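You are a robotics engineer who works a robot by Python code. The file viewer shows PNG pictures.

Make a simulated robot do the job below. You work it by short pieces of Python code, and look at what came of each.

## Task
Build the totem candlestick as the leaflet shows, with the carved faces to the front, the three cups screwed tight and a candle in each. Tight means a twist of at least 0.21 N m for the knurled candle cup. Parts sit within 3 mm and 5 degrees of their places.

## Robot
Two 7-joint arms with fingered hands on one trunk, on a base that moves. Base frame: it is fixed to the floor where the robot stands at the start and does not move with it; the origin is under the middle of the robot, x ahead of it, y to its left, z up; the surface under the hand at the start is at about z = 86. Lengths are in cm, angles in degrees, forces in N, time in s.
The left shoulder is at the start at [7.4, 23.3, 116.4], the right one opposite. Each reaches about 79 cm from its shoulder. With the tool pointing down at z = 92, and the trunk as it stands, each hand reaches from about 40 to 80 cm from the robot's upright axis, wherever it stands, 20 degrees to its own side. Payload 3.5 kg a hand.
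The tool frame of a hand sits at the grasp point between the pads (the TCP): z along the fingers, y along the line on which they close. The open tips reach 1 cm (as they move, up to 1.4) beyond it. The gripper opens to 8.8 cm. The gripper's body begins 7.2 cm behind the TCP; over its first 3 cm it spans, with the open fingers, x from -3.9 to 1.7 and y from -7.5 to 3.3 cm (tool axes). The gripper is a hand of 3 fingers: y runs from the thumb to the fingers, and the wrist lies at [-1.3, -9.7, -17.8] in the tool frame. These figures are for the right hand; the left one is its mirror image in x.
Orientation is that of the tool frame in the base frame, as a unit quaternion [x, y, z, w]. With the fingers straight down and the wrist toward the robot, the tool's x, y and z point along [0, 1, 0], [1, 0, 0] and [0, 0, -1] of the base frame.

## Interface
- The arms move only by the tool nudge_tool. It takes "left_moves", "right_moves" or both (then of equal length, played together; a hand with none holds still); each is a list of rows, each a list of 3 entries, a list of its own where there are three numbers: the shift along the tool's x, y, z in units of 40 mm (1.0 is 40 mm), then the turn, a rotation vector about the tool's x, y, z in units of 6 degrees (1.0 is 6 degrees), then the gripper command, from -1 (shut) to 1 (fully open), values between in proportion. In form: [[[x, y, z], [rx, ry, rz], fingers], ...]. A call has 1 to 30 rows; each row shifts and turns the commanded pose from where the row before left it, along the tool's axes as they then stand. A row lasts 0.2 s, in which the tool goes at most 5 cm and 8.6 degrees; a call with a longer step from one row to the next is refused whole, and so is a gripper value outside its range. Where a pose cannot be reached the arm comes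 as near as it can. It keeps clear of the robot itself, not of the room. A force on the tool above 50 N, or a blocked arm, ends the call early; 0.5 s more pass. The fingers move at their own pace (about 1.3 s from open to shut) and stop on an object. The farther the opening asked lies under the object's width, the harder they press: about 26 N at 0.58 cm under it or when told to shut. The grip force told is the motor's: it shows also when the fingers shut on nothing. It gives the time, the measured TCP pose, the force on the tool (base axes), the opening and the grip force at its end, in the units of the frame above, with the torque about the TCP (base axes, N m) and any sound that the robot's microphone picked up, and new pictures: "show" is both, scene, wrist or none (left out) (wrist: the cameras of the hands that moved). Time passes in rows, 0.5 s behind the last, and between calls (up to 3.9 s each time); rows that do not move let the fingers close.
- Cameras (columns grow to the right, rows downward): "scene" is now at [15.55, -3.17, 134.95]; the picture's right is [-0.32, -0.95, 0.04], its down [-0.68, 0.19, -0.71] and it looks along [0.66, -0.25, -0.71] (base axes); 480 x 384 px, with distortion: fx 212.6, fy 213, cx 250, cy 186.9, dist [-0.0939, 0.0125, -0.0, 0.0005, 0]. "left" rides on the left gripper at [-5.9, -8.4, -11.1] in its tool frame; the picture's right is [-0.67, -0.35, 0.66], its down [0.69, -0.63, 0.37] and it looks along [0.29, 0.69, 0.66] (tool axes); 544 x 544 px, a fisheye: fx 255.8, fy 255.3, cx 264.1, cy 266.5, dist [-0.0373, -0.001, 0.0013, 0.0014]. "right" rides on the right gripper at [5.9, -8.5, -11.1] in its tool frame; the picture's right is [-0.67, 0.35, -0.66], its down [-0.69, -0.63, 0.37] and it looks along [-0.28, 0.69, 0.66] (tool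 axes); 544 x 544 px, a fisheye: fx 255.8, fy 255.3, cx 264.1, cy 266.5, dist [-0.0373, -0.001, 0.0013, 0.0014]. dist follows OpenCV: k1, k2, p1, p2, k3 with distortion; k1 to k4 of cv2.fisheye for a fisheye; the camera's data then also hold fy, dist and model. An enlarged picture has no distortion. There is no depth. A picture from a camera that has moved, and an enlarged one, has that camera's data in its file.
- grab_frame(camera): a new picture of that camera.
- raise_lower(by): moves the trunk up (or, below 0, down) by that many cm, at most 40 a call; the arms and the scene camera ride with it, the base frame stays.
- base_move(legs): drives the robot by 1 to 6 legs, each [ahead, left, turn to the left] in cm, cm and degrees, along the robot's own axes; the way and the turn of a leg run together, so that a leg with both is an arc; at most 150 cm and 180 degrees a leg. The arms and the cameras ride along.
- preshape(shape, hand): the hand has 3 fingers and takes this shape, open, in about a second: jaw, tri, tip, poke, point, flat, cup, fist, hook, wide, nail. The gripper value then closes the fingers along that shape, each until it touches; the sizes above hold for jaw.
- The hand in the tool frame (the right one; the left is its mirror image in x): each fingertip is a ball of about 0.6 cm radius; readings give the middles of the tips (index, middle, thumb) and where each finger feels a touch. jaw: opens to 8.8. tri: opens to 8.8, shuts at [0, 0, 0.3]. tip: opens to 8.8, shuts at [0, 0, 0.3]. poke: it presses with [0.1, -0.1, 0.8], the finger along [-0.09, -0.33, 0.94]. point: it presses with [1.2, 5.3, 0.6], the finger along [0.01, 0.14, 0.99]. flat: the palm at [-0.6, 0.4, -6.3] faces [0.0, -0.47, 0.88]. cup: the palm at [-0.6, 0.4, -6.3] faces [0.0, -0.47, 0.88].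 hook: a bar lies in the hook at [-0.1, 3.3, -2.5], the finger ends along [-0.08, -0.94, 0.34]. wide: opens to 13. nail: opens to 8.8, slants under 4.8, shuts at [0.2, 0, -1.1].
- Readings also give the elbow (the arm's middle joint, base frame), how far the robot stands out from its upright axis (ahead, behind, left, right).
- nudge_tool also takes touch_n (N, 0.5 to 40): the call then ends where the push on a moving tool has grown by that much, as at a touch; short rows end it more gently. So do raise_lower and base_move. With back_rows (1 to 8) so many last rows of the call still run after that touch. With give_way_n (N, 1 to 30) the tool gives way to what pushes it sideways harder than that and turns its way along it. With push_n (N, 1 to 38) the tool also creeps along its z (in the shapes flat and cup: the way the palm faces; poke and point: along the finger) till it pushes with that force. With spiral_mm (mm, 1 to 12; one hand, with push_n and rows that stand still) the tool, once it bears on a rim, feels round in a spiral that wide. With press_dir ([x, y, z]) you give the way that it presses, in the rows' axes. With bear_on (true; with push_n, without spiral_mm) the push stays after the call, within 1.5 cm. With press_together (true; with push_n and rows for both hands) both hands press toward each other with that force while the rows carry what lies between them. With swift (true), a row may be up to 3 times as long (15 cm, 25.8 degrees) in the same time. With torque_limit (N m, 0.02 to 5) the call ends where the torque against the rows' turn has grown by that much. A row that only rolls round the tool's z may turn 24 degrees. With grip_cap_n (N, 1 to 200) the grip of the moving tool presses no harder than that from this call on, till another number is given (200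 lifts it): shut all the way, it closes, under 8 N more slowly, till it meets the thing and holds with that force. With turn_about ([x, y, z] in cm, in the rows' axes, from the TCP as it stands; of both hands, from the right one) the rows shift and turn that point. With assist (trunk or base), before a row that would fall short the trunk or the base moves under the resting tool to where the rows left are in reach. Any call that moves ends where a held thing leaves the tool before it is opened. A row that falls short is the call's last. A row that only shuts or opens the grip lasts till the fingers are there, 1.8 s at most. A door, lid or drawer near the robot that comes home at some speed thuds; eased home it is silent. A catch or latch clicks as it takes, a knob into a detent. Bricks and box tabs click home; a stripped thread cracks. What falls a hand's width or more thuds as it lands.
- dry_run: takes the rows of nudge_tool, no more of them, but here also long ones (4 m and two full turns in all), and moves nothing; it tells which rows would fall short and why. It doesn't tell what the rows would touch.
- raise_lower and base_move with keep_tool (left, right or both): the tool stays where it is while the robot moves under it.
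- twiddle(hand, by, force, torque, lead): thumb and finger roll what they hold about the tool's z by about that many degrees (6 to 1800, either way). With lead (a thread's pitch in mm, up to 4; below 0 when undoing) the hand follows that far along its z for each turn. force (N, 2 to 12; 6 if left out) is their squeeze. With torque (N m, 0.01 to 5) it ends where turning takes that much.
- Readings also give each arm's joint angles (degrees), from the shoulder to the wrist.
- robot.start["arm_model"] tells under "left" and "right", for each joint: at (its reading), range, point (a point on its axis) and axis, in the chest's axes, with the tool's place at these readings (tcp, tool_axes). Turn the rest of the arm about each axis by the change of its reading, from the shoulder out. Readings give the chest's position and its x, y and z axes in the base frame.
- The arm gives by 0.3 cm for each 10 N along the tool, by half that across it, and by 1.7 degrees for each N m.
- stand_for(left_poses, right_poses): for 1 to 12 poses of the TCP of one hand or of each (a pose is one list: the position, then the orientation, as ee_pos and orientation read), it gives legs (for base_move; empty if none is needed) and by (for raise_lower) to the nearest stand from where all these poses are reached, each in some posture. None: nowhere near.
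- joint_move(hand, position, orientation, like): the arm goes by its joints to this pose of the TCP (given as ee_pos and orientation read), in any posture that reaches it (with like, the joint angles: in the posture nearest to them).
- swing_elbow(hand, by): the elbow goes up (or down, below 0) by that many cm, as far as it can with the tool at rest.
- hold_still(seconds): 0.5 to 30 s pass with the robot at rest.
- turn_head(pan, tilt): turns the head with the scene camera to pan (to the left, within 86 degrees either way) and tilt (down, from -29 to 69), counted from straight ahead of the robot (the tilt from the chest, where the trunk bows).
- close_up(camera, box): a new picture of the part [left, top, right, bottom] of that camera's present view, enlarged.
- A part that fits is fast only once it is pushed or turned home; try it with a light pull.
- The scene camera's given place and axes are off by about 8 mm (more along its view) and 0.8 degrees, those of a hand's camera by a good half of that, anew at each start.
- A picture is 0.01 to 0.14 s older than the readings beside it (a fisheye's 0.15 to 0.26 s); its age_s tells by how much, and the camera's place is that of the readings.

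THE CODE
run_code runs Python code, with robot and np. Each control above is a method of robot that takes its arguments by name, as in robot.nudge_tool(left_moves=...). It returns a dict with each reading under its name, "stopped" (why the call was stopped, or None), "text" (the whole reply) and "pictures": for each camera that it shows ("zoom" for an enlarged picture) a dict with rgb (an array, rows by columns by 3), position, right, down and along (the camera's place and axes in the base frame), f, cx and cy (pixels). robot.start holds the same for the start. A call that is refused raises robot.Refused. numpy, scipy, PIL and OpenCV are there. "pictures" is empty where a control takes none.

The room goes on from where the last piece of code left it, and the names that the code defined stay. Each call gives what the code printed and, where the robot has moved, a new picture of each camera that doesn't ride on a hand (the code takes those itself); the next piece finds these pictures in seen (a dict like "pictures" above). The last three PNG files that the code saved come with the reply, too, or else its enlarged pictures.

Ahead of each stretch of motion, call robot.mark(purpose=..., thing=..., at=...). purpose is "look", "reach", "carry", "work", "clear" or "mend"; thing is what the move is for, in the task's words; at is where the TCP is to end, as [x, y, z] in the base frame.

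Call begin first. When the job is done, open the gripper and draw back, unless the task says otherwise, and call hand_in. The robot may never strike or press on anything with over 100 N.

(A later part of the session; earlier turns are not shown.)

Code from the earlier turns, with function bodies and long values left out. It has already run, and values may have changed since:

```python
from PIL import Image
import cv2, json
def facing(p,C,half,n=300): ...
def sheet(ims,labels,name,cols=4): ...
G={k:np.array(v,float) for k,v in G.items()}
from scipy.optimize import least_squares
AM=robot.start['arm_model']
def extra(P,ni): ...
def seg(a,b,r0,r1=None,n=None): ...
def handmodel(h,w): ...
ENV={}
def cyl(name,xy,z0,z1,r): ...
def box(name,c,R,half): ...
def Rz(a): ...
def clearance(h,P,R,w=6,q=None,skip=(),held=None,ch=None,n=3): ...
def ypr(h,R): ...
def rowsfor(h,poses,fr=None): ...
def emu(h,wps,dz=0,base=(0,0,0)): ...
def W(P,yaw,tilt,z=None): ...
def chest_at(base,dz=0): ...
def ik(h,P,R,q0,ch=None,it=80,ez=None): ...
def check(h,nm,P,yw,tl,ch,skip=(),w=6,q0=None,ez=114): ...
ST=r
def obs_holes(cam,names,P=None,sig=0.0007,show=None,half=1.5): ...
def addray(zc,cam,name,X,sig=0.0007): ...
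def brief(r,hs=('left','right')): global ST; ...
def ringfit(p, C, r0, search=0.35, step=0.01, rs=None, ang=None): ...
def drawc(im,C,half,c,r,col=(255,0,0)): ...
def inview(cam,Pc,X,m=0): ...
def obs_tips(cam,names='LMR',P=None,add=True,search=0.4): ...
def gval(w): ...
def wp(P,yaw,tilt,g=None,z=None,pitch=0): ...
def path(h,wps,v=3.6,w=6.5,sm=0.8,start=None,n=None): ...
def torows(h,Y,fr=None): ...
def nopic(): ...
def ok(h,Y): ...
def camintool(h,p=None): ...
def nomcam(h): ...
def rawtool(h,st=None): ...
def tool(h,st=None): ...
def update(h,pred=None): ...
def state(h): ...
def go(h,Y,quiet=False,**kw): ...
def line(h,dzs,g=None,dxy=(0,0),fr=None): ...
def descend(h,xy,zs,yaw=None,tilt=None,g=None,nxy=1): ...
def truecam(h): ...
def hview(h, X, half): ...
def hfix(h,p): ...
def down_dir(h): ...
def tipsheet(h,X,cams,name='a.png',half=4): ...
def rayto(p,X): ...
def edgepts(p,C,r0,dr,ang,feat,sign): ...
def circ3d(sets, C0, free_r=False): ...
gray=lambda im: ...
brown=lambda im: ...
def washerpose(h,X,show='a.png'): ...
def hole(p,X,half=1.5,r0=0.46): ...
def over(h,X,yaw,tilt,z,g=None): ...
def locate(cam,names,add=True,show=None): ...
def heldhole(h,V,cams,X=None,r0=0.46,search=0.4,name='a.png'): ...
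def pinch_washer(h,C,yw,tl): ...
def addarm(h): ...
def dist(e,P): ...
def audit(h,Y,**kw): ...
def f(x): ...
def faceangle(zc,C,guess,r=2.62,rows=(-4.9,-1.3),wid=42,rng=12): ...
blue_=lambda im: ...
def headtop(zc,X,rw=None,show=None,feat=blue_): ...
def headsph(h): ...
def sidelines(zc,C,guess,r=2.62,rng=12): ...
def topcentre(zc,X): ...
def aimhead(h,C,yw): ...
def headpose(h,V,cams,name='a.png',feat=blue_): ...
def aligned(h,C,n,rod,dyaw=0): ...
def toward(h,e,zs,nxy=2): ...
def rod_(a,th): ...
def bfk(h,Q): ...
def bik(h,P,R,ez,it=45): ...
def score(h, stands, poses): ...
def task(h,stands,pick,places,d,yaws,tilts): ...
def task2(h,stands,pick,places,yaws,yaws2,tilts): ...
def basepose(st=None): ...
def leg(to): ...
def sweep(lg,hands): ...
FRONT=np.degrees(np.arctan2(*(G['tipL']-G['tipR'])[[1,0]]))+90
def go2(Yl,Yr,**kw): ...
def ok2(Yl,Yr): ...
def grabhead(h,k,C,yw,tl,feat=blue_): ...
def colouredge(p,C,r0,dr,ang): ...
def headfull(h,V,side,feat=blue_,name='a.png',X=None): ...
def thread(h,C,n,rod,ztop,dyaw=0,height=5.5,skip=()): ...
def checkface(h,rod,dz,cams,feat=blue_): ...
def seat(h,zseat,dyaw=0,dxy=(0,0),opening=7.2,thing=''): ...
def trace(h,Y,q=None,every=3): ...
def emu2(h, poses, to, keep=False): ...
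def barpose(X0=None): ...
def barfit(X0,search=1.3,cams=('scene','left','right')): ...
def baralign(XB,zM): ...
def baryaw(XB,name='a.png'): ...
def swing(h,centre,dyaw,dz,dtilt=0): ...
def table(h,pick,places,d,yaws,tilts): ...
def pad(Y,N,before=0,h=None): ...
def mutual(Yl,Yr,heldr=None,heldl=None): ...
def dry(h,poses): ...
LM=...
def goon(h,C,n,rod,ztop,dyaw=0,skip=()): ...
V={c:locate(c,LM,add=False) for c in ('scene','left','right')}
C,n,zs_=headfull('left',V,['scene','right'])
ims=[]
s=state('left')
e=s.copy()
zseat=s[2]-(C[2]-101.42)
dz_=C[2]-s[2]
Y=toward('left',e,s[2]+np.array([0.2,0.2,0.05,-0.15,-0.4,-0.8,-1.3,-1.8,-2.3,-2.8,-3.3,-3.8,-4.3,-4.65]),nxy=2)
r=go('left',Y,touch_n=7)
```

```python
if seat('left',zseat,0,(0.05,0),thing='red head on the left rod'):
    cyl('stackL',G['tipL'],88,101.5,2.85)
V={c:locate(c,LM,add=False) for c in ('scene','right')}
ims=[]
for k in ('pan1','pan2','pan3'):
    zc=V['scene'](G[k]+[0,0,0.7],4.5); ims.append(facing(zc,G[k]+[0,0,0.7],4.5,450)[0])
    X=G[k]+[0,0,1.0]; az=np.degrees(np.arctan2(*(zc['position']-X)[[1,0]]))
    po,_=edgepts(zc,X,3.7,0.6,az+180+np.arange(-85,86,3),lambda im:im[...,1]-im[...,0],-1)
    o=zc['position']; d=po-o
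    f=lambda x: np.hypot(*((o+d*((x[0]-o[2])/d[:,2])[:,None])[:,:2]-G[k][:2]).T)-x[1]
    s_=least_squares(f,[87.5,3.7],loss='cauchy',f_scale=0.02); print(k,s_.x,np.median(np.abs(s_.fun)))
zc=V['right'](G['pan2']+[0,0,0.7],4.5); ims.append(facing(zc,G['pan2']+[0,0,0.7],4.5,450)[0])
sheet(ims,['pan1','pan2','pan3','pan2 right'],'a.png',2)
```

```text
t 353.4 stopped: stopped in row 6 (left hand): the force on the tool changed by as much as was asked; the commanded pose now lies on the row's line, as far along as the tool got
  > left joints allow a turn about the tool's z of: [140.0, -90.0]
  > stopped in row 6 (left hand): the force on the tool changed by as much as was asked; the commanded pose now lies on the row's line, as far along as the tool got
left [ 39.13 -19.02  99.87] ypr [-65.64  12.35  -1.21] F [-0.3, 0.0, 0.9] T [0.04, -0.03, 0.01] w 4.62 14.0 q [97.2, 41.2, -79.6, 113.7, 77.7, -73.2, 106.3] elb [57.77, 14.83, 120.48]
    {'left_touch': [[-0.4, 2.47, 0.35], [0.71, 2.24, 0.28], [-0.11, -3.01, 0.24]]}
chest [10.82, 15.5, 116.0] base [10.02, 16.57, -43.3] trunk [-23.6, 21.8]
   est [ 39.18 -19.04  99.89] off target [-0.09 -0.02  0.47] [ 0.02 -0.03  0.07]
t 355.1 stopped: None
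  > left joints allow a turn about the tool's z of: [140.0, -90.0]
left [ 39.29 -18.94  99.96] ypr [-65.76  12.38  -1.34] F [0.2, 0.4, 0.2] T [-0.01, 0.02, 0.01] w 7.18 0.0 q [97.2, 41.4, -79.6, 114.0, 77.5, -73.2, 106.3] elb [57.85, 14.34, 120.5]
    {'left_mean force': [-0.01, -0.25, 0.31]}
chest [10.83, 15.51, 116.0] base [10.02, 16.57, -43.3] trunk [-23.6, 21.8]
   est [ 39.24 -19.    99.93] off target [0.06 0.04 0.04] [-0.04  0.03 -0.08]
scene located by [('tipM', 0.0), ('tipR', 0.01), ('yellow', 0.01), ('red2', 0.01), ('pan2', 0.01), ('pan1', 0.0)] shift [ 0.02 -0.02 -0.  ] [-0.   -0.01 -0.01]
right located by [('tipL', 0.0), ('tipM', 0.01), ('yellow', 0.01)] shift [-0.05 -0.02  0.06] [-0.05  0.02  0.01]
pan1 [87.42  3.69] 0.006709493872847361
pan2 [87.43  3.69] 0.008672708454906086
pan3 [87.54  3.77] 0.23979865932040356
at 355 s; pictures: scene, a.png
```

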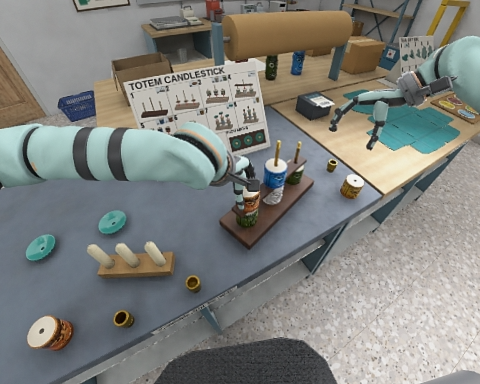

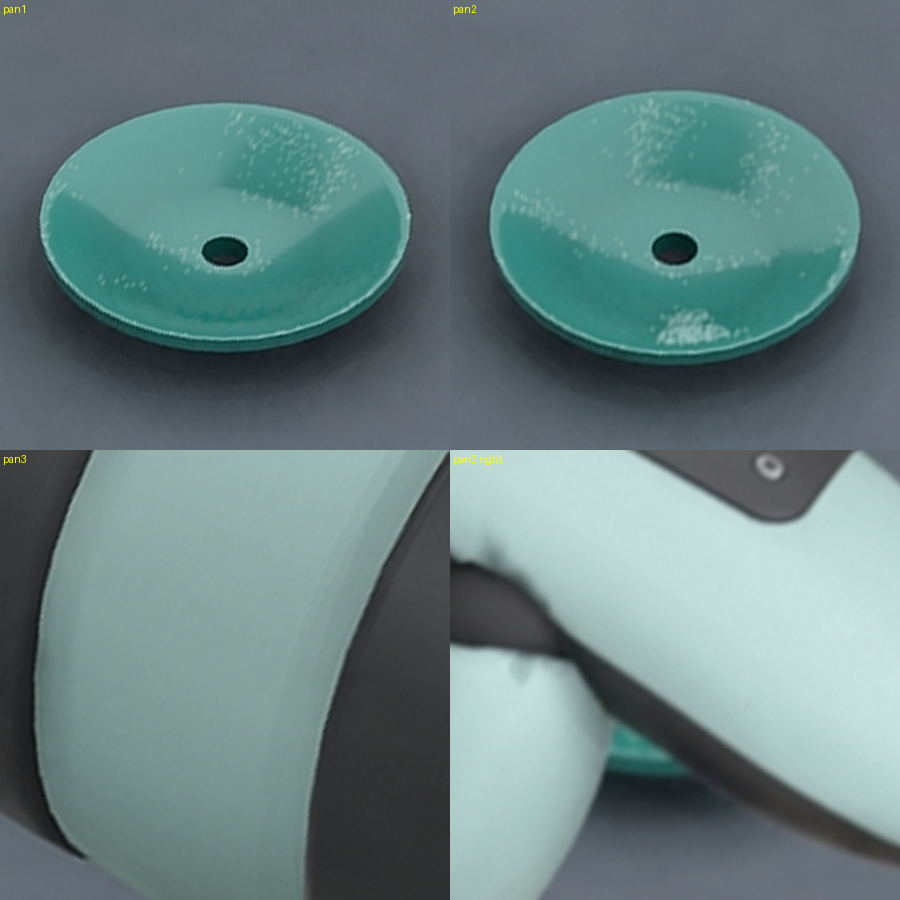

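```python
s=state('left'); ld=Rz(s[3]+90)[:,0]
robot.mark(purpose='clear',thing='left rod',at=[66,6,108])
Y=path('left',[wp(s[:3]+ld*0.7+[0,0,4],s[3],12),wp(s[:3]+ld*3+[0,0,9],s[3]+5,10),wp([58,-4,109],-40,4,1),wp([70,12,106],-20,0)],v=3.6)
audit('left',Y,skip=('stackL',),dry=False)
if ok('left',Y):
    r=go('left',Y)
    robot.mark(purpose='reach',thing='red head for the right rod',at=[*map(float,G['red2'][:2]),89.9])
    r=brief(robot.base_move(legs=[leg((10.7,19,-34))])); update('left'); update('right'); print(basepose())
V={c:locate(c,LM) for c in ('scene','right')}
X=np.r_[G['tipL'][:2],101.42]
for c,g in (('scene',FRONT-90),('right',FRONT+90)):
    z=V[c](X-[0,0,2.7],4.5); Cc=topcentre(z,X); print(c,Cc,sidelines(z,X,g),sidelines(z,Cc[0],g),g)
for yw,tl in ((15,20),(25,15),(5,25)):
    Y=path('right',[wp([30,-15,112],0,22),wp([42,12,109],yw,tl),wp(G['red2']+[-2,-2,0],yw,tl,z=102),wp(G['red2'],yw,tl,z=95.5),wp(G['red2'],yw,tl,z=89.9)],v=3.8)
    audit('right',Y,skip=('red2',))
```

```text
left 17 rows; end q [ 96. 102. -84. 123.  94. -82.  96.] e 0.0 elbow [ 55.  44. 126.] [(2.2, 'fing', 'rodL', 0), (2.3, 'body', 'stackL', 0), (2.4, 'body', 'rodL', 0), (2.6, 'fing', 'stackM', 0), (3.9, 'fing', 'bar', 0), (4.9, 'fing', 'rodM', 0)]
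t 359.7 stopped: None
  > left joints allow a turn about the tool's z of: [100.0, -60.0]
left [ 70.05  11.96 105.99] ypr [-19.95  -0.16   0.03] F [-0.4, -0.2, -0.5] T [-0.02, 0.03, 0.0] w 8.27 0.0 q [95.2, 103.0, -81.1, 123.5, 95.6, -83.2, 95.3] elb [55.18, 44.6, 125.86]
chest [10.96, 15.53, 115.43] base [10.02, 16.57, -43.3] trunk [-22.8, 22.6]
   est [ 70.04  11.96 105.98] off target [ 0.04 -0.04 -0.02] [-0.   -0.11  0.05]
t 361.2 stopped: None
left [ 70.91  24.13 105.93] ypr [-10.71  -0.06   0.25] F [-0.1, 0.9, -0.1] T [0.02, 0.01, -0.02] w 8.27 0.1 q [95.2, 103.0, -81.2, 123.4, 95.6, -83.2, 95.3] elb [50.89, 53.94, 125.77]
right [ 35.06 -31.04 111.06] ypr [ 1.11 26.66  0.24] F [0.3, -0.2, 0.6] T [0.02, 0.05, -0.02] w 7.11 0.0 q [64.1, 86.2, -37.7, 96.3, 148.2, -82.3, 23.0] elb [-2.25, -34.16, 118.93]
chest [11.89, 18.38, 115.42] base [10.45, 18.84, -34.4] trunk [-23.1, 22.3]
[ 10.73  19.17 -34.27]
scene located by [('tipL', 0.01), ('tipM', 0.0), ('tipR', 0.01), ('yellow', 0.01), ('red2', 0.0), ('pan2', 0.01), ('pan1', 0.01), ('pan3', 0.02)] shift [ 0.03 -0.02  0.01] [ 0.02  0.01 -0.  ]
right located by [('tipL', 0.01), ('tipM', 0.01), ('tipR', 0.01)] shift [-0.09 -0.18 -0.03] [-0.03  0.03  0.01]
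scene (array([ 39.02, -18.79, 101.42]), np.float64(2.551463518403434), np.float64(0.006287528275736198), np.int64(120)) (np.float64(87.1), np.float64(8.75), np.float64(-0.94)) (np.float64(84.5), np.float64(9.0), np.float64(-0.93)) 85.50677184876088
right (array([ 39.03, -18.84, 101.42]), np.float64(2.54521268356787), np.float64(0.004387358460432589), np.int64(120)) (np.float64(264.1), np.float64(9.25), np.float64(-0.98)) (np.float64(264.5), np.float64(9.25), np.float64(-1.0)) 265.5067718487609
right 23 rows; end q [ 87.  -3. -78.  85.  66. -62.  87.] e 0.0 elbow [ 32.  -9. 108.] [(1.4, 'body', 'red2', 22), (1.6, 'fing', 'rodM', 1), (4.7, 'upper', 'stackL', 22), (5.2, 'fore', 'stackL', 22), (6.2, 'upper', 'rodL', 21), (6.4, 'fore', 'can3', 22)]
    every row is in reach
right fingertips at the last pose, as now bent (base frame): [[55.9, 27.8, 89.8], [56.3, 26.5, 89.3], [47.9, 25.1, 89.7]]
right 23 rows; end q [ 87.  -4. -77.  82.  72. -62.  71.] e 0.0 elbow [ 32.  -8. 108.] [(1.5, 'body', 'red2', 22), (1.6, 'fing', 'rodM', 1), (5.2, 'upper', 'stackL', 22), (5.7, 'fore', 'stackL', 22), (6.3, 'fore', 'can3', 22), (6.6, 'upper', 'rodL', 22)]
    every row is in reach
right fingertips at the last pose, as now bent (base frame): [[55.6, 28.4, 89.7], [56.2, 27.2, 89.4], [48.1, 24.4, 89.7]]
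right 23 rows; end q [ 86.  -2. -80.  88.  59. -63. 105.] e 0.0 elbow [ 32. -10. 108.] [(1.3, 'body', 'red2', 22), (1.6, 'fing', 'rodM', 1), (4.4, 'upper', 'stackL', 22), (4.9, 'fore', 'stackL', 22), (5.8, 'upper', 'rodL', 22), (6.3, 'fore', 'rodL', 22)]
    every row is in reach
right fingertips at the last pose, as now bent (base frame): [[56.2, 27.1, 89.8], [56.3, 25.8, 89.2], [47.8, 25.8, 89.7]]
at 361 s; pictures: scene, 1694_zoom.png, 1695_zoom.png, 1696_zoom.png
```

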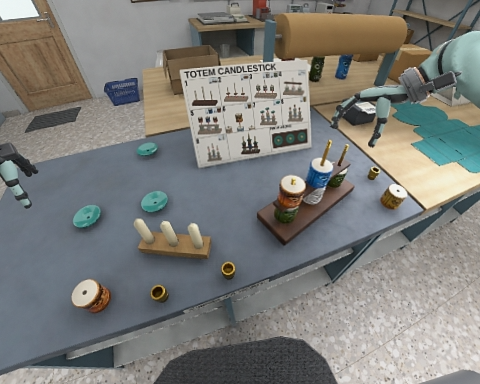

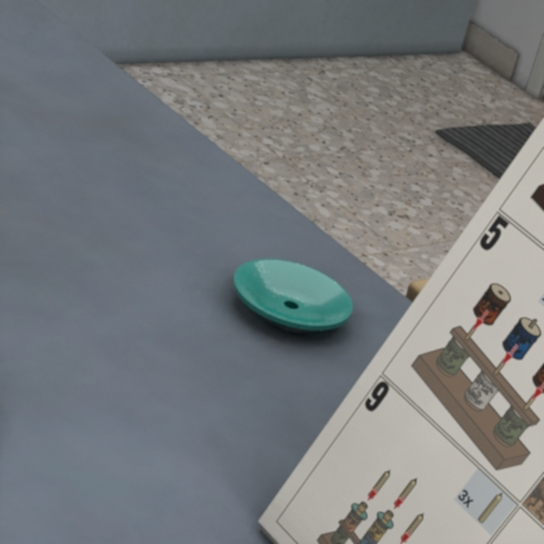

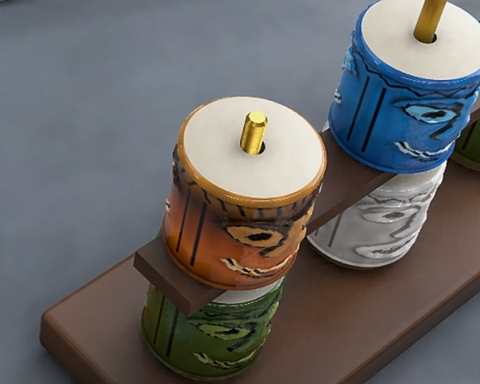

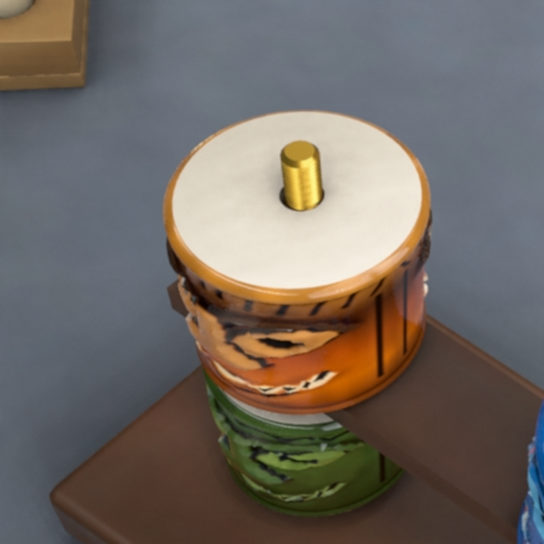

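```python
s=state('right')
Y=path('right',[wp(s[:3]+[-2.5,0,3],2,25),wp([32,-12,113],4,22),wp([42,12,109],15,20),wp(G['red2']+[-2,-2,0],18,20,z=102),wp(G['red2'],18,20,z=95.5)],v=3.8)
q=audit('right',Y,dry=False)
if ok('right',Y): r=go('right',Y)
zc=hview('right',G['red2'],3.5); C,rr,e=hole(zc,G['red2'],1.0); print(C-G['red2'],rr,e)
audit('right',path('right',[wp(G['red2'],18,20,z=89.9)]),skip=('red2',))
Image.fromarray(zc['rgb']).resize((300,300)).save('a.png')
```

```text
right 22 rows; end q [ 93.  -1. -73.  87.  75. -65.  84.] e 0.0 elbow [ 33. -10. 112.] [(2.9, 'fing', 'rodM', 0), (3.0, 'fing', 'red2', 21), (6.5, 'upper', 'stackL', 21), (6.9, 'body', 'red2', 21), (7.0, 'fore', 'stackL', 21), (7.2, 'upper', 'rodL', 21)]
t 366.6 stopped: None
  > right joints allow a turn about the tool's z of: [30.0, -80.0]
right [52.05 26.29 95.48] ypr [17.82 20.13  0.14] F [0.5, -0.5, 0.9] T [-0.02, -0.02, 0.02] w 7.11 0.1 q [97.2, 0.2, -74.4, 88.3, 77.0, -64.0, 86.7] elb [33.33, -10.07, 112.69]
chest [12.21, 18.2, 114.53] base [10.45, 18.83, -34.4] trunk [-22.5, 23.0]
   est [52.08 26.23 95.54] off target [-0.08  0.    0.04] [-0.15  0.07  0.11]
[-0.09 -0.19  0.  ] 0.46340838298487763 0.0007637997322727241
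right 4 rows; end q [ 91.  -2. -79.  85.  69. -59.  84.] e 0.0 elbow [ 33. -10. 109.] [(1.4, 'body', 'red2', 3), (4.6, 'upper', 'stackL', 3), (5.1, 'fore', 'stackL', 3), (5.8, 'upper', 'rodL', 3), (6.2, 'fore', 'can3', 3), (6.3, 'fore', 'rodL', 3)]
    every row is in reach
right fingertips at the last pose, as now bent (base frame): [[55.9, 28.0, 89.8], [56.3, 26.8, 89.3], [48.0, 24.9, 89.6]]
at 367 s; pictures: scene, a.png
```

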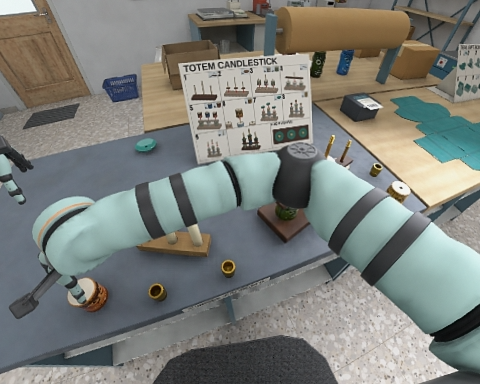

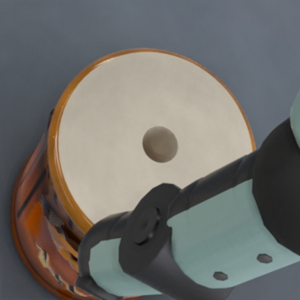

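```python
if grabhead('right','red2',C,18,20):
    ywp=state('right')[3]+FRONT-226; P=tool('right')[0]
    robot.mark(purpose='carry',thing='red head for the right rod',at=[*map(float,G['tipR'][:2]),99.9])
    Y=path('right',[wp(P+[-1,-1,11],16,20),wp([38,6,110],4,20),wp([28.5,-18,111],-14,20),wp([29.5,-33,110],-28,20),over('right',G['tipR'],ywp,20,109)],v=3.6,sm=1.0)
    q=audit('right',Y,w=5,held=headsph('right'),dry=False)
    audit('right',path('right',[over('right',G['tipR'],ywp,20,99.9)],start=Y[-1]),w=7,dry=False,q=q,skip=('rodR',))
    if ok('right',Y):
        r=go('right',Y)
        LM=['tipL','tipM','tipR','yellow','pan2','pan1','pan3']
        V={c:locate(c,LM) for c in ('scene','right')}
        C,n,zs_=headfull('right',V,['scene']); print(G['tipR']-(C-5.5*n))
        Cm=C-3.4*n+[0,0,3.4]; print(sidelines(zs_['scene'],Cm,FRONT-90),FRONT-90)
```

```text
t 368.1 stopped: None
  > right joints allow a turn about the tool's z of: [40.0, -80.0]
right [52.2  26.03 89.7 ] ypr [17.82 20.13  0.14] F [-0.3, -0.1, -0.1] T [-0.01, -0.03, 0.02] w 7.11 0.0 q [90.9, -1.6, -80.0, 85.4, 69.4, -58.3, 85.0] elb [32.67, -9.94, 109.44]
chest [12.15, 18.34, 114.7] base [10.45, 18.83, -34.4] trunk [-22.5, 23.0]
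   est [52.16 25.99 89.8 ] off target [-0.04  0.06 -0.1 ] [-0.14  0.11  0.1 ]
t 369.9 stopped: None
  > right joints allow a turn about the tool's z of: [40.0, -80.0]
right [52.24 26.02 89.72] ypr [17.82 20.13  0.14] F [0.2, -0.6, 0.5] T [-0.02, -0.01, 0.02] w 4.67 14.9 q [91.0, -1.6, -79.9, 85.4, 69.4, -58.3, 85.0] elb [32.67, -9.94, 109.44]
    {'right_mean force': [-0.12, -0.01, 0.02], 'right_touch': [[0.52, 2.84, 0.33], [-0.88, 2.6, 0.31], [0.04, -2.7, 0.23]]}
chest [12.2, 18.32, 114.69] base [10.45, 18.83, -34.4] trunk [-22.5, 23.0]
   est [52.16 26.01 89.78] off target [ 0.01  0.02 -0.02] [-0.04  0.03  0.04]
[52.21 26.28 91.51] 0.466 0.0009 [ 0.83  0.12 -1.54]
right 27 rows; end q [ 63.  88. -37.  98. 116. -72.  53.] e 0.0 elbow [ -2. -34. 119.] [(2.4, 'held', 'rodR', 25), (4.9, 'upper', 'stackL', 0), (5.2, 'held', 'rodM', 22), (5.3, 'fing', 'rodR', 24), (5.3, 'held', 'stackM', 23), (5.4, 'fing', 'rodM', 21)]
right 5 rows; end q [ 52.  85. -39. 101. 105. -59.  50.] e 0.0 elbow [ -3. -34. 115.] [(2.4, 'body', 'rodR', 4), (3.1, 'fing', 'bar', 4), (3.9, 'fing', 'stackR', 4), (5.5, 'fing', 'stackM', 3), (6.9, 'body', 'stackM', 4), (7.2, 'body', 'bar', 4)]
t 376.4 stopped: None
  > right joints allow a turn about the tool's z of: [110.0, -80.0]
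right [ 37.34 -38.96 109.07] ypr [-32.1   20.14  -0.48] F [-0.1, 0.0, -1.6] T [0.03, 0.02, -0.02] w 4.66 14.5 q [56.1, 83.0, -26.3, 98.6, 113.3, -78.8, 56.4] elb [-1.85, -34.96, 115.98]
    {'right_touch': [[0.39, 2.61, 0.29], [-0.82, 2.58, 0.32], [0.01, -2.64, 0.18]]}
chest [11.87, 18.15, 115.08] base [10.45, 18.83, -34.4] trunk [-22.5, 23.0]
   est [ 37.37 -38.95 109.04] off target [ 0.04 -0.08  0.04] [ 0.4   0.06 -0.28]
scene located by [('tipL', 0.01), ('tipM', 0.01), ('tipR', 0.01), ('yellow', 0.0), ('pan2', 0.01), ('pan1', 0.01), ('pan3', 0.01)] shift [ 0.02 -0.02 -0.  ] [ 0.    0.01 -0.  ]
right located by [('tipL', 0.02), ('tipM', 0.02), ('yellow', 0.01)] shift [0.04 0.01 0.01] [-0.02 -0.03 -0.06]
hand only [ 37.62 -39.02 110.75] [-1.62 -1.45] 73
top [ 37.64 -39.04 110.72] tilt [-1.83 -1.32] rim [ 0.01 -0.01] 0.0039 bottom [ 37.82 -38.91 105.22] in tool [ 0.65  0.29 -1.55]
[-0.26  0.19 -2.36]
(np.float64(87.3), np.float64(9.25), np.float64(-1.36)) 85.50677184876088
at 376 s; pictures: scene, a.png
```

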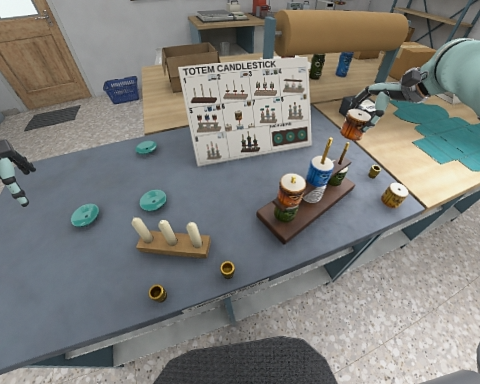

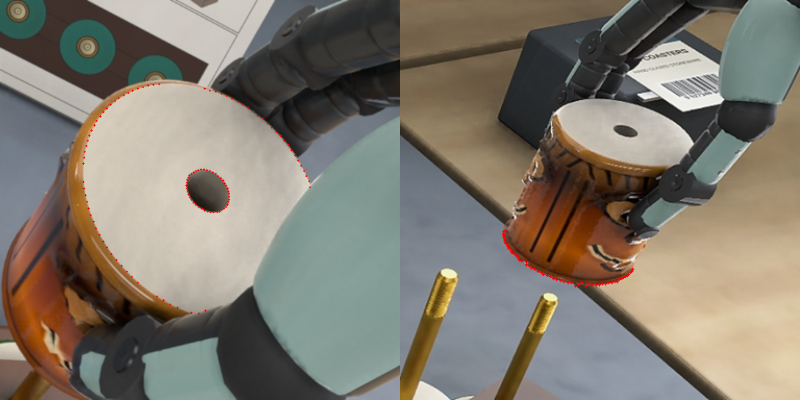

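```python
import inspect
print(C,n)
print(ENV.keys() if hasattr(ENV,'keys') else ENV)
print(G)
nopic()
```

```text
[ 37.64 -39.04 110.72] [-0.03 -0.02  1.  ]
dict_keys(['rodL', 'rodM', 'rodR', 'base', 'yellow', 'cup1', 'cup2', 'cup3', 'can1', 'can2', 'can3', 'pan1', 'pan2', 'pan3', 'rack', 'leaflet', 'coasters', 'stackR', 'stackM', 'stackL', 'bar', 'left arm'])
{'w1': array([53.43, -9.31, 86.61]), 'w2': array([ 54.94, -31.08,  86.61]), 'w3': array([ 50.06, -44.09,  86.61]), 'green1': array([85.94,  9.08, 91.51]), 'red1': array([75.67, -7.25, 91.51]), 'red2': array([52.15, 26.23, 91.51]), 'green2': array([ 39.22, -55.37,  91.51]), 'yellow': array([ 21.43, -48.16,  91.51]), 'white': array([ 59.63, -63.76,  91.51]), 'cup1': array([43.63, 14.83, 89.71]), 'cup2': array([38.  ,  0.93, 89.71]), 'cup3': array([ 30.39, -54.03,  89.71]), 'pan1': array([75.81, 21.19, 86.51]), 'pan2': array([67.74,  4.16, 86.51]), 'pan3': array([91.92, -4.6 , 86.51]), 'tipL': array([ 39.12, -18.78, 102.87]), 'tipM': array([ 38.34, -28.75, 108.37]), 'tipR': array([ 37.56, -38.72, 102.87]), 'footL': array([ 39.14, -18.77,  88.71]), 'footM': array([ 38.36, -28.75,  88.7 ]), 'footR': array([ 37.56, -38.72,  88.7 ]), 'c1': array([ 44.78, -14.34,  88.65]), 'c2': array([ 42.52, -43.85,  88.68]), 'c3': array([ 31.87, -43.02,  88.68]), 'c4': array([ 34.11, -13.42,  88.62]), 'can1': array([55.96, 10.43, 97.31]), 'can2': array([51.59,  6.27, 97.37]), 'can3': array([47.28,  2.14, 97.25]), 'barL': array([72.17, 35.74, 87.  ]), 'barM': array([68.5 , 26.47, 87.  ]), 'barR': array([64.81, 17.2 , 87.  ]), 'blue': array([ 70.44, -65.44,  91.51])}
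at 376 s; pictures: none.png
```

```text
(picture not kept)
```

```python
robot.mark(purpose='carry',thing='red head',at=[37.3,-38.6,99.7])
dz_=C[2]-aligned('right',C,n,G['tipR'])[2]; zseat=thread('right',C,n,'tipR',101.42,-1.8,skip=('bar',)); print(zseat,dz_)
if zseat: checkface('right','tipR',dz_,['scene'])
```

```text
aligned [ 37.23 -38.67 109.04 -34.36  17.96   0.6   -1.  ]
t 379.0 stopped: None
  > right joints allow a turn about the tool's z of: [90.0, -90.0]
right [ 37.42 -38.78 104.61] ypr [-34.15  17.98   0.5 ] F [-0.4, -0.1, -1.8] T [0.02, -0.02, -0.01] w 4.66 14.0 q [51.7, 82.3, -28.1, 102.1, 105.8, -74.5, 58.8] elb [-2.28, -34.48, 114.99]
    {'right_touch': [[0.39, 2.75, 0.26], [-0.82, 2.57, 0.36], [-0.03, -2.69, 0.18]]}
chest [11.86, 18.14, 115.08] base [10.45, 18.83, -34.4] trunk [-22.5, 23.0]
   est [ 37.36 -38.7  104.61] off target [ 0.14 -0.04  0.02] [ 0.16  0.   -0.09]
right 6 rows; end q [ 46.  80. -29. 102. 100. -69.  57.] e 0.0 elbow [ -2. -34. 113.] [(2.7, 'body', 'rodR', 5), (5.4, 'fing', 'stackM', 3), (6.7, 'body', 'stackM', 5), (6.9, 'cam', 'rodM', 5), (7.7, 'body', 'bar', 5), (7.9, 'fing', 'rodM', 0)]
t 380.7 stopped: None
  > right joints allow a turn about the tool's z of: [90.0, -100.0]
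right [ 37.21 -38.87 100.1 ] ypr [-34.15  17.98   0.5 ] F [-0.8, 0.3, -1.3] T [-0.01, -0.03, 0.0] w 4.66 13.9 q [46.1, 80.7, -28.5, 102.9, 100.1, -68.6, 56.7] elb [-2.67, -34.2, 113.23]
    {'right_touch': [[0.55, 2.71, 0.24], [-0.68, 2.71, 0.37], [-0.05, -2.67, 0.27]]}
chest [11.86, 18.15, 115.08] base [10.45, 18.83, -34.4] trunk [-22.5, 23.0]
   est [ 37.24 -38.84 100.23] off target [ 0.01 -0.17 -0.12] [ 0.15  0.01 -0.09]
99.74638946194747 1.6736105380525288
scene located by [('tipL', 0.01), ('tipM', 0.01), ('tipR', 0.02), ('yellow', 0.01), ('pan2', 0.01), ('pan1', 0.01), ('pan3', 0.01)] shift [ 0.02 -0.02 -0.  ] [-0.    0.01 -0.  ]
scene az 107 centre [-0.08  0.01] 2.5 lines err [np.float64(3.6), np.float64(1.9)] (np.float64(89.1), np.float64(9.25), np.float64(-1.58))
at 381 s; pictures: scene, a.png
```

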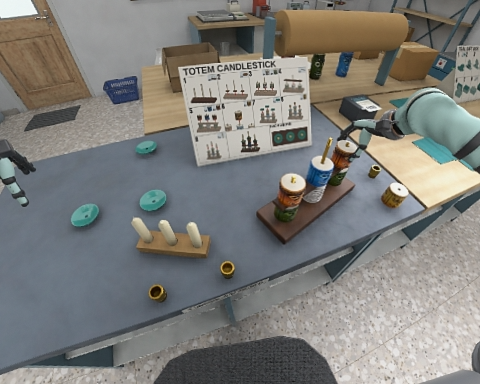

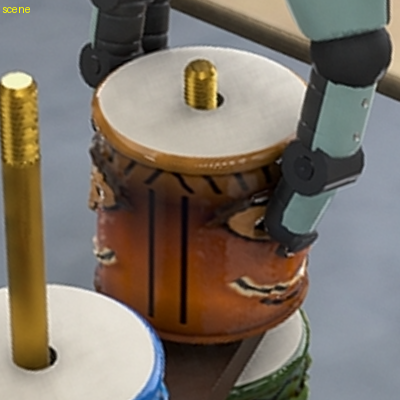

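```python
print(seat('right',zseat,dyaw=-2.2,thing='red head'))
cyl('stackR',G['tipR'],88,101.5,2.85)
checkface('right','tipR',101.42-tool('right')[0][2],['scene'])
```

```text
t 382.6 stopped: stopped in row 7 (right hand): the force on the tool changed by as much as was asked; the commanded pose now lies on the row's line, as far along as the tool got
  > right joints allow a turn about the tool's z of: [90.0, -100.0]
  > stopped in row 7 (right hand): the force on the tool changed by as much as was asked; the commanded pose now lies on the row's line, as far along as the tool got
right [ 37.31 -38.82  99.8 ] ypr [-36.54  17.91   0.52] F [1.2, -1.4, 0.0] T [-0.05, -0.06, 0.0] w 4.66 13.6 q [45.6, 81.0, -29.1, 104.2, 97.4, -68.0, 60.7] elb [-2.71, -34.07, 113.04]
    {'right_touch': [[0.54, 2.8, 0.33], [-0.72, 2.68, 0.41], [0.02, -2.68, 0.21]]}
chest [11.88, 18.13, 115.08] base [10.45, 18.83, -34.4] trunk [-22.7, 22.7]
   est [ 37.28 -38.86  99.71] off target [ 0.04 -0.03  0.51] [-0.11 -0.05 -0.01]
t 383.8 stopped: None
  > right joints allow a turn about the tool's z of: [90.0, -100.0]
right [ 37.25 -38.67  99.69] ypr [-36.55  17.96   0.62] F [0.0, -0.2, -0.5] T [-0.04, 0.02, 0.01] w 7.34 0.0 q [45.7, 80.9, -29.2, 104.3, 97.3, -68.1, 60.9] elb [-2.71, -34.07, 113.04]
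    {'right_mean force': [0.24, -1.2, 0.31]}
chest [11.85, 18.17, 115.08] base [10.45, 18.84, -34.4] trunk [-22.7, 22.7]
   est [ 37.27 -38.74  99.66] off target [-0.01  0.13 -0.05] [-0.01  0.04  0.09]
True
scene located by [('tipL', 0.01), ('tipM', 0.01), ('tipR', 0.01), ('yellow', 0.0), ('pan2', 0.01), ('pan1', 0.01), ('pan3', 0.01)] shift [ 0.02 -0.02  0.  ] [ 0.    0.01 -0.  ]
scene az 107 centre [-0.1   0.13] 2.56 lines err [np.float64(0.3), np.float64(-1.0)] (np.float64(85.8), np.float64(9.0), np.float64(-1.51))
at 384 s; pictures: scene, a.png
```

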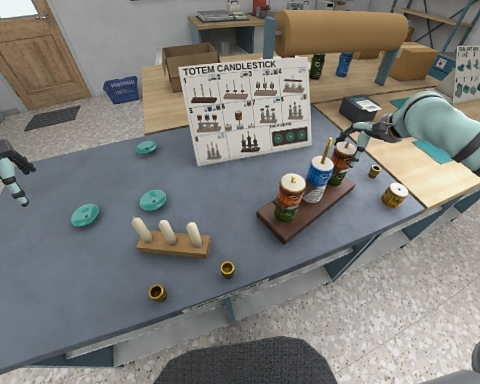

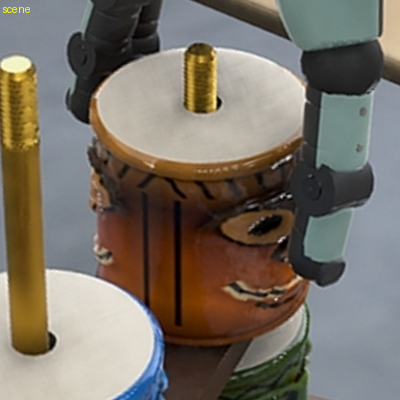

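```python
nopic()
```

```text
at 384 s; pictures: none.png
```

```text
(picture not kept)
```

```python
b=basepose(); print(b)
table('right',[21.43,-48.16,90],[[38.3,-28.75,114.5],[38.3,-28.75,105.3]],16.4,list(range(-110,-9,10)),[0,10,20,30])
print(state('right'),ST['right_joint angles'])
nopic()
```

```text
[ 10.69  18.96 -34.29]
right 0 [(-110, 17, -8), (-100, 17, 2), (-90, 16, 10), (-80, 16, 9), (-70, 16, 12), (-60, 16, 15), (-50, 16, 17), (-40, 16, 24), (-30, 16, 26), (-20, 16, 28), (-10, 16, 28)]
right 10 [(-110, 16, -23), (-100, 16, 2), (-90, 16, 12), (-80, 16, 13), (-70, 16, 16), (-60, 16, 21), (-50, 16, 23), (-40, 16, 26), (-30, 16, 27), (-20, 16, 27), (-10, 16, 28)]
right 20 [(-110, 16, -30), (-100, 16, 2), (-90, 16, 14), (-80, 16, 17), (-70, 16, 18), (-60, 16, 21), (-50, 16, 24), (-40, 16, 24), (-30, 16, 25), (-20, 15, 26), (-10, 16, 25)]
right 30 [(-110, 16, -35), (-100, 16, 4), (-90, 16, 12), (-80, 16, 14), (-70, 16, 17), (-60, 16, 21), (-50, 16, 21), (-40, 15, 22), (-30, 15, 23), (-20, 14, 25), (-10, 12, 19)]
[ 37.27 -38.74  99.66 -36.52  17.95   0.6    0.64] [45.7, 80.9, -29.2, 104.3, 97.3, -68.1, 60.9]
at 384 s; pictures: none.png
```

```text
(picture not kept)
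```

```python
V={c:locate(c,LM) for c in ['scene']}
X=G['yellow']; z=V['scene'](X-[0,0,2.7],4.5); Cc=topcentre(z,X); print(Cc, sidelines(z,X,69.1), sidelines(z,Cc[0],69.1))
sheet([facing(z,X-[0,0,3],5,400)[0]],['yellow'],'a.png')
s=state('right'); yw,tl=-50,20
xy=aimhead('right',G['yellow'],yw)
Y=path('right',[wp(s[:2],s[3],s[4],s[6],z=104.8),wp(s[:2]+[-4,-2.5],s[3]-3,tl,1,z=105.5),wp(xy+[1.5,1],yw,tl,1,z=99),wp(xy,yw,tl,1,z=95.5)],v=[2.4,3.4,3.6,3])
audit('right',Y)
print(Y.round(1))
```

```text
scene located by [('tipL', 0.01), ('tipM', 0.01), ('tipR', 0.01), ('yellow', 0.0), ('pan2', 0.01), ('pan1', 0.01), ('pan3', 0.01)] shift [ 0.02 -0.02  0.  ] [ 0.    0.01 -0.  ]
(array([ 21.44, -48.17,  91.51]), np.float64(2.5728237847275426), np.float64(0.018754406906780652), np.int64(105)) (np.float64(68.9), np.float64(9.25), np.float64(-1.31)) (np.float64(69.0), np.float64(9.25), np.float64(-1.32))
right 11 rows; end q [  4. 109. -19.  98. 123. -27.  26.] e 0.0 elbow [-11. -30. 123.] [(0.5, 'fing', 'stackR', 0), (1.9, 'body', 'stackR', 0), (2.5, 'fing', 'rodR', 0), (2.6, 'body', 'rodR', 0), (3.3, 'fing', 'bar', 0), (3.5, 'fing', 'yellow', 10)]
    every row is in reach
right fingertips at the last pose, as now bent (base frame): [[24.5, -51.1, 95.4], [23.5, -51.9, 94.9], [18.6, -44.9, 95.3]]
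[[ 37.3 -38.7 100.2 -36.5  18.    0.5   0.6]
 [ 37.3 -38.7 101.8 -36.5  18.    0.4   0.6]
 [ 36.8 -39.  103.8 -36.9  18.2   0.1   0.7]
 [ 35.1 -40.1 104.9 -38.2  19.    0.    0.8]
 [ 32.5 -41.7 104.6 -40.4  19.8   0.    1. ]
 [ 29.8 -43.3 103.3 -43.1  20.    0.    1. ]
 [ 27.1 -44.9 101.6 -45.8  20.    0.    1. ]
 [ 24.5 -46.4  99.8 -48.3  20.    0.    1. ]
 [ 22.6 -47.5  97.8 -49.7  20.    0.    1. ]
 [ 21.6 -48.2  96.1 -50.   20.    0.    1. ]
 [ 21.4 -48.3  95.5 -50.   20.    0.    1. ]]
at 384 s; pictures: scene, a.png
```

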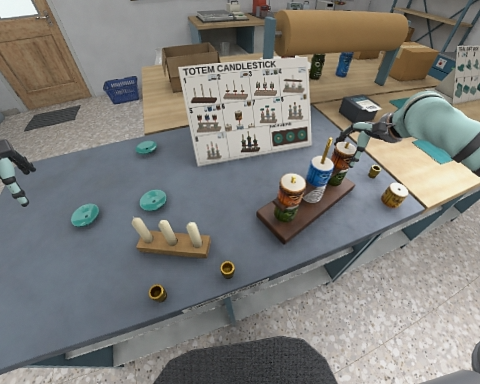

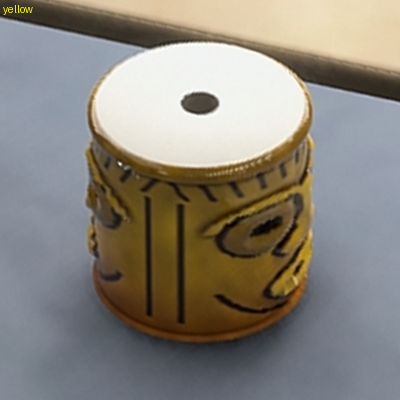

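```python
trace('right',Y,every=2)
robot.mark(purpose='reach',thing='yellow head',at=[float(xy[0]),float(xy[1]),89.9])
if ok('right',Y):
    r=go('right',Y)
    zc=hview('right',G['yellow'],4); C,rr,e=hole(zc,G['yellow'],1.0); print(C,rr,e)
    sheet([cv2.resize(zc['rgb'],(500,500))],['hand'],'a.png')
```

```text
0 [ 37. -39. 100. -37.  18.] [ 47.  80. -29. 103.  98. -69.  60.] 0.0 [ -3. -34. 113.]
2 [ 37. -39. 104. -37.  18.] [ 49.  83. -28. 103. 103. -72.  61.] 0.0 [ -3. -34. 115.]
4 [ 32. -42. 105. -40.  20.] [ 40.  92. -23. 103. 109. -65.  56.] 0.0 [ -7. -33. 117.]
6 [ 27. -45. 102. -46.  20.] [ 20. 103. -17. 103. 112. -48.  46.] 0.0 [-11. -31. 121.]
8 [ 23. -48.  98. -50.  20.] [  5. 111. -18. 100. 122. -30.  30.] 0.0 [-11. -29. 124.]
10 [ 21. -48.  96. -50.  20.] [  4. 109. -19.  98. 123. -27.  26.] 0.0 [-11. -30. 123.]
t 386.4 stopped: None
  > right joints allow a turn about the tool's z of: [0.0, 0.0]
right [ 21.28 -48.24  95.52] ypr [-50.02  19.89   0.12] F [-0.1, 0.4, -0.4] T [0.02, -0.02, 0.0] w 8.14 0.0 q [8.3, 112.0, -26.3, 100.2, 126.7, -24.5, 22.4] elb [-11.29, -29.44, 124.28]
chest [11.94, 18.15, 115.03] base [10.45, 18.83, -34.4] trunk [-22.7, 22.7]
   est [ 21.33 -48.25  95.49] off target [-0.05  0.08 -0.01] [-0.01 -0.04  0.1 ]
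[ 21.5  -48.28  91.51] 0.4638309920788915 0.0007343626123806068
at 387 s; pictures: scene, a.png
```

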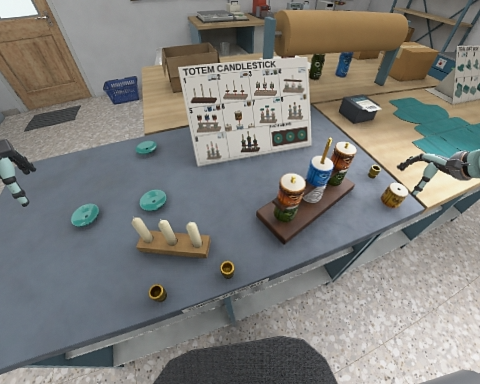

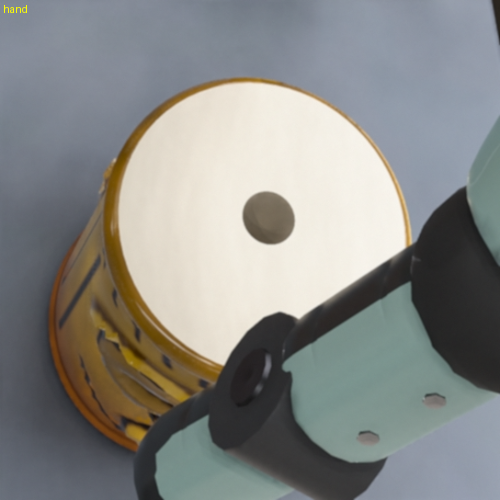

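```python
good=grabhead('right','yellow',C,yw,tl); print(good)
if good:
    LM=[k for k in LM if k!='yellow']
    s=state('right'); y2=s[3]+16.5
    e=over('right',G['tipM'],y2,tl,z=114.9)
    Y=path('right',[wp(s[:2],s[3],tl,z=95),wp(s[:2]+[3,3],s[3]+4,tl,z=106),wp(np.array(e[:2])+[-5,-6],y2-3,tl,z=114.6),e],v=[2.4,3.6,3.6,3.0])
    audit('right',Y,held=headsph('right'),w=5); trace('right',Y,every=2)
nopic()
```

```text
t 390.3 stopped: None
  > right joints allow a turn about the tool's z of: [0.0, 0.0]
right [ 21.52 -48.46  89.84] ypr [-50.05  19.82   0.27] F [-0.7, -0.2, 0.6] T [0.01, 0.07, -0.03] w 8.14 0.0 q [10.6, 101.0, -28.2, 97.6, 109.7, -25.5, 30.8] elb [-11.72, -30.68, 119.0]
chest [11.94, 18.13, 115.02] base [10.45, 18.83, -34.4] trunk [-22.7, 22.7]
   est [ 21.47 -48.46  89.87] off target [ 0.02 -0.01 -0.03] [-0.04 -0.1   0.16]
t 392.9 stopped: None
  > right joints allow a turn about the tool's z of: [0.0, 0.0]
right [ 21.52 -48.45  89.84] ypr [-50.05  19.82   0.27] F [0.8, -0.3, -0.4] T [-0.03, -0.02, -0.02] w 4.67 13.9 q [10.6, 101.0, -28.2, 97.6, 109.7, -25.5, 30.9] elb [-11.72, -30.68, 119.0]
    {'right_mean force': [0.14, 0.08, -0.06], 'right_touch': [[0.49, 2.45, 0.23], [-0.89, 2.34, 0.28], [0.03, -2.9, 0.19]]}
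chest [11.94, 18.12, 115.02] base [10.45, 18.83, -34.4] trunk [-22.7, 22.7]
   est [ 21.48 -48.46  89.86] off target [ 0.01 -0.   -0.02] [-0.02 -0.03  0.06]
[ 21.41 -48.32  91.51] 0.461 0.0008 [ 0.6  -0.16 -1.54]
True
right 15 rows; end q [-23. 134.  40. 106. 133. -46.  55.] e 0.0 elbow [ -2. -27. 134.] [(2.5, 'held', 'rodM', 12), (5.4, 'fing', 'cup3', 0), (6.0, 'held', 'stackR', 8), (6.1, 'fing', 'rodM', 13), (6.4, 'held', 'cup3', 0), (6.7, 'held', 'rodR', 8)]
    every row is in reach
right fingertips at the last pose, as now bent (base frame): [[41.1, -29.9, 115.1], [40.3, -31.1, 114.5], [35.7, -27.0, 114.9]]
0 [ 21. -48.  90. -50.  20.] [ 11. 101. -28.  97. 111. -27.  30.] 0.0 [-12. -31. 119.]
2 [ 22. -48.  94. -50.  20.] [  9. 107. -25.  99. 120. -27.  27.] 0.0 [-11. -30. 122.]
4 [ 23. -47. 101. -48.  20.] [ 11. 116. -22. 101. 132. -31.  24.] 0.0 [-11. -29. 127.]
6 [ 25. -44. 106. -45.  20.] [ 13. 121. -17. 103. 137. -38.  28.] 0.0 [-10. -27. 129.]
8 [ 29. -40. 110. -41.  20.] [  4. 124.   0. 105. 137. -43.  36.] 0.0 [ -9. -27. 131.]
10 [ 33. -35. 114. -37.  20.] [ -4. 131.  13. 105. 143. -43.  38.] 0.0 [ -6. -26. 134.]
12 [ 37. -31. 115. -35.  20.] [-16. 133.  30. 106. 137. -45.  49.] 0.0 [ -3. -26. 134.]
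14 [ 38. -29. 115. -34.  20.] [-23. 134.  40. 106. 133. -46.  55.] 0.0 [ -2. -27. 134.]
at 393 s; pictures: scene, none.png
```

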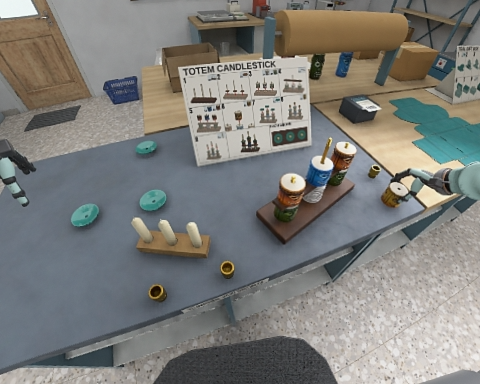

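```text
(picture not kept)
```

```python
print(AM['right']['range'])
Y=path('right',[wp(s[:2],s[3],tl,z=92.5),wp([26,-41],s[3]+6,tl,z=98.5),wp([31,-34],y2-3,tl,z=108),wp([35,-31],y2-1,tl,z=114.2),e],v=[2.4,3.4,3.6,3.6,3.0])
audit('right',Y,held=headsph('right'),w=5); trace('right',Y,every=1)
print(e)
nopic()
```

```text
[[-66.0, 170.0], [-23.0, 147.0], [-147.0, 147.0], [2.0, 144.0], [-164.0, 164.0], [-164.0, 164.0], [-172.0, 172.0]]
right 14 rows; end q [ 68.  81. -28. 113. 115. -92.  83.] e 0.0 elbow [  1. -35. 119.] [(2.0, 'held', 'rodM', 11), (3.0, 'held', 'stackR', 7), (3.5, 'fing', 'stackR', 6), (4.6, 'held', 'stackM', 8), (4.9, 'fing', 'rodR', 7), (5.0, 'held', 'rodR', 8)]
    every row is in reach
right fingertips at the last pose, as now bent (base frame): [[41.1, -29.9, 115.1], [40.3, -31.1, 114.5], [35.7, -27.0, 114.9]]
0 [ 21. -48.  90. -50.  20.] [ 11. 101. -28.  97. 110. -27.  30.] 0.0 [-12. -31. 119.]
1 [ 22. -48.  92. -50.  20.] [ 11. 103. -27.  98. 112. -27.  31.] 0.0 [-12. -30. 120.]
2 [ 23. -47.  94. -49.  20.] [ 11. 107. -26. 102. 113. -26.  33.] 0.0 [-11. -30. 122.]
3 [ 24. -44.  96. -47.  20.] [ 12. 109. -26. 106. 111. -27.  38.] 0.0 [-11. -30. 124.]
4 [ 25. -42.  98. -45.  20.] [ 14. 111. -24. 110. 109. -29.  43.] 0.0 [-11. -29. 125.]
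5 [ 27. -40. 100. -43.  20.] [ 16. 112. -21. 113. 109. -33.  47.] 0.0 [-11. -29. 125.]
6 [ 28. -38. 102. -41.  20.] [ 18. 112. -18. 115. 111. -39.  51.] 0.0 [-11. -29. 125.]
7 [ 29. -36. 105. -39.  20.] [ 22. 109. -13. 117. 112. -49.  56.] 0.0 [-11. -30. 124.]
8 [ 31. -34. 108. -37.  20.] [ 30. 102. -11. 117. 112. -62.  63.] 0.0 [-10. -31. 121.]
9 [ 32. -33. 110. -36.  20.] [ 43.  96. -15. 117. 114. -74.  69.] 0.0 [ -8. -32. 120.]
10 [ 34. -32. 113. -35.  20.] [ 54.  91. -20. 115. 116. -83.  75.] 0.0 [ -5. -33. 119.]
11 [ 36. -30. 114. -34.  20.] [ 63.  86. -24. 114. 116. -89.  79.] 0.0 [ -2. -34. 119.]
12 [ 38. -29. 115. -34.  20.] [ 67.  82. -27. 113. 115. -91.  82.] 0.0 [  0. -34. 119.]
13 [ 38. -29. 115. -34.  20.] [ 68.  81. -28. 113. 115. -92.  83.] 0.0 [  1. -35. 119.]
[np.float64(38.45177336361476), np.float64(-28.867094239053614), 114.9, np.float64(-33.5542694357609), 20, 0, nan]
at 393 s; pictures: scene, none.png
```

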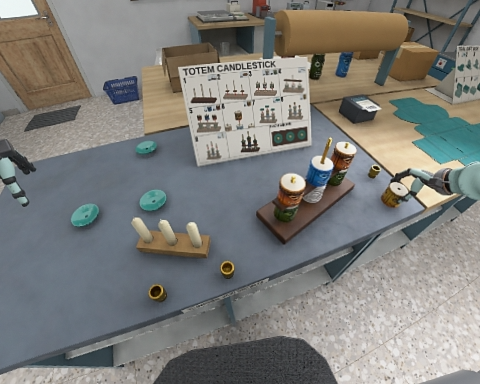

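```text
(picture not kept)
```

```python
robot.mark(purpose='carry',thing='yellow head',at=[38.45,-28.87,105.3])
e[2]=114.7
Y=path('right',[wp(s[:2],s[3],tl,z=92.5),wp([26,-41],s[3]+6,tl,z=98.5),wp([31,-34],y2-3,tl,z=108),wp([35,-31],y2-1,tl,z=114.2),e],v=[2.4,3.4,3.6,3.6,3.0])
if ok('right',Y):
    r=go('right',Y)
    V={c:locate(c,LM) for c in ['scene','right','left']}
    C,n,zs=headfull('right',V,['scene'])
```

```text
t 396.2 stopped: None
  > right joints allow a turn about the tool's z of: [100.0, -90.0]
right [ 38.54 -28.74 114.96] ypr [-33.59  20.24  -0.27] F [0.1, -0.9, -1.5] T [0.02, 0.0, 0.02] w 4.59 13.3 q [69.3, 81.5, -28.2, 113.5, 114.5, -91.6, 84.1] elb [0.95, -34.49, 118.66]
    {'right_touch': [[0.5, 2.48, 0.33], [-0.95, 2.47, 0.29], [0.0, -2.86, 0.25]]}
chest [11.79, 18.03, 115.06] base [10.45, 18.83, -34.4] trunk [-22.7, 22.7]
   est [ 38.51 -28.78 114.86] off target [0.06 0.08 0.16] [-0.02  0.14 -0.2 ]
scene located by [('tipL', 0.01), ('tipM', 0.01), ('tipR', 0.0), ('pan2', 0.0), ('pan1', 0.01), ('pan3', 0.01)] shift [ 0.03 -0.03 -0.  ] [ 0.    0.01 -0.01]
right located by [] shift [0. 0. 0.] [0. 0. 0.]
left located by [('pan2', 0.01), ('pan1', 0.01), ('pan3', 0.01)] shift [ 0.02 -0.08 -0.05] [-0.    0.01 -0.05]
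hand only [ 38.45 -28.74 116.55] [-1.83 -1.64] 65
top [ 38.46 -28.75 116.53] tilt [-2.   -1.61] rim [-0.09 -0.08] 0.0045 bottom [ 38.65 -28.59 111.04] in tool [ 0.58 -0.06 -1.57]
at 396 s; pictures: scene, a.png
```

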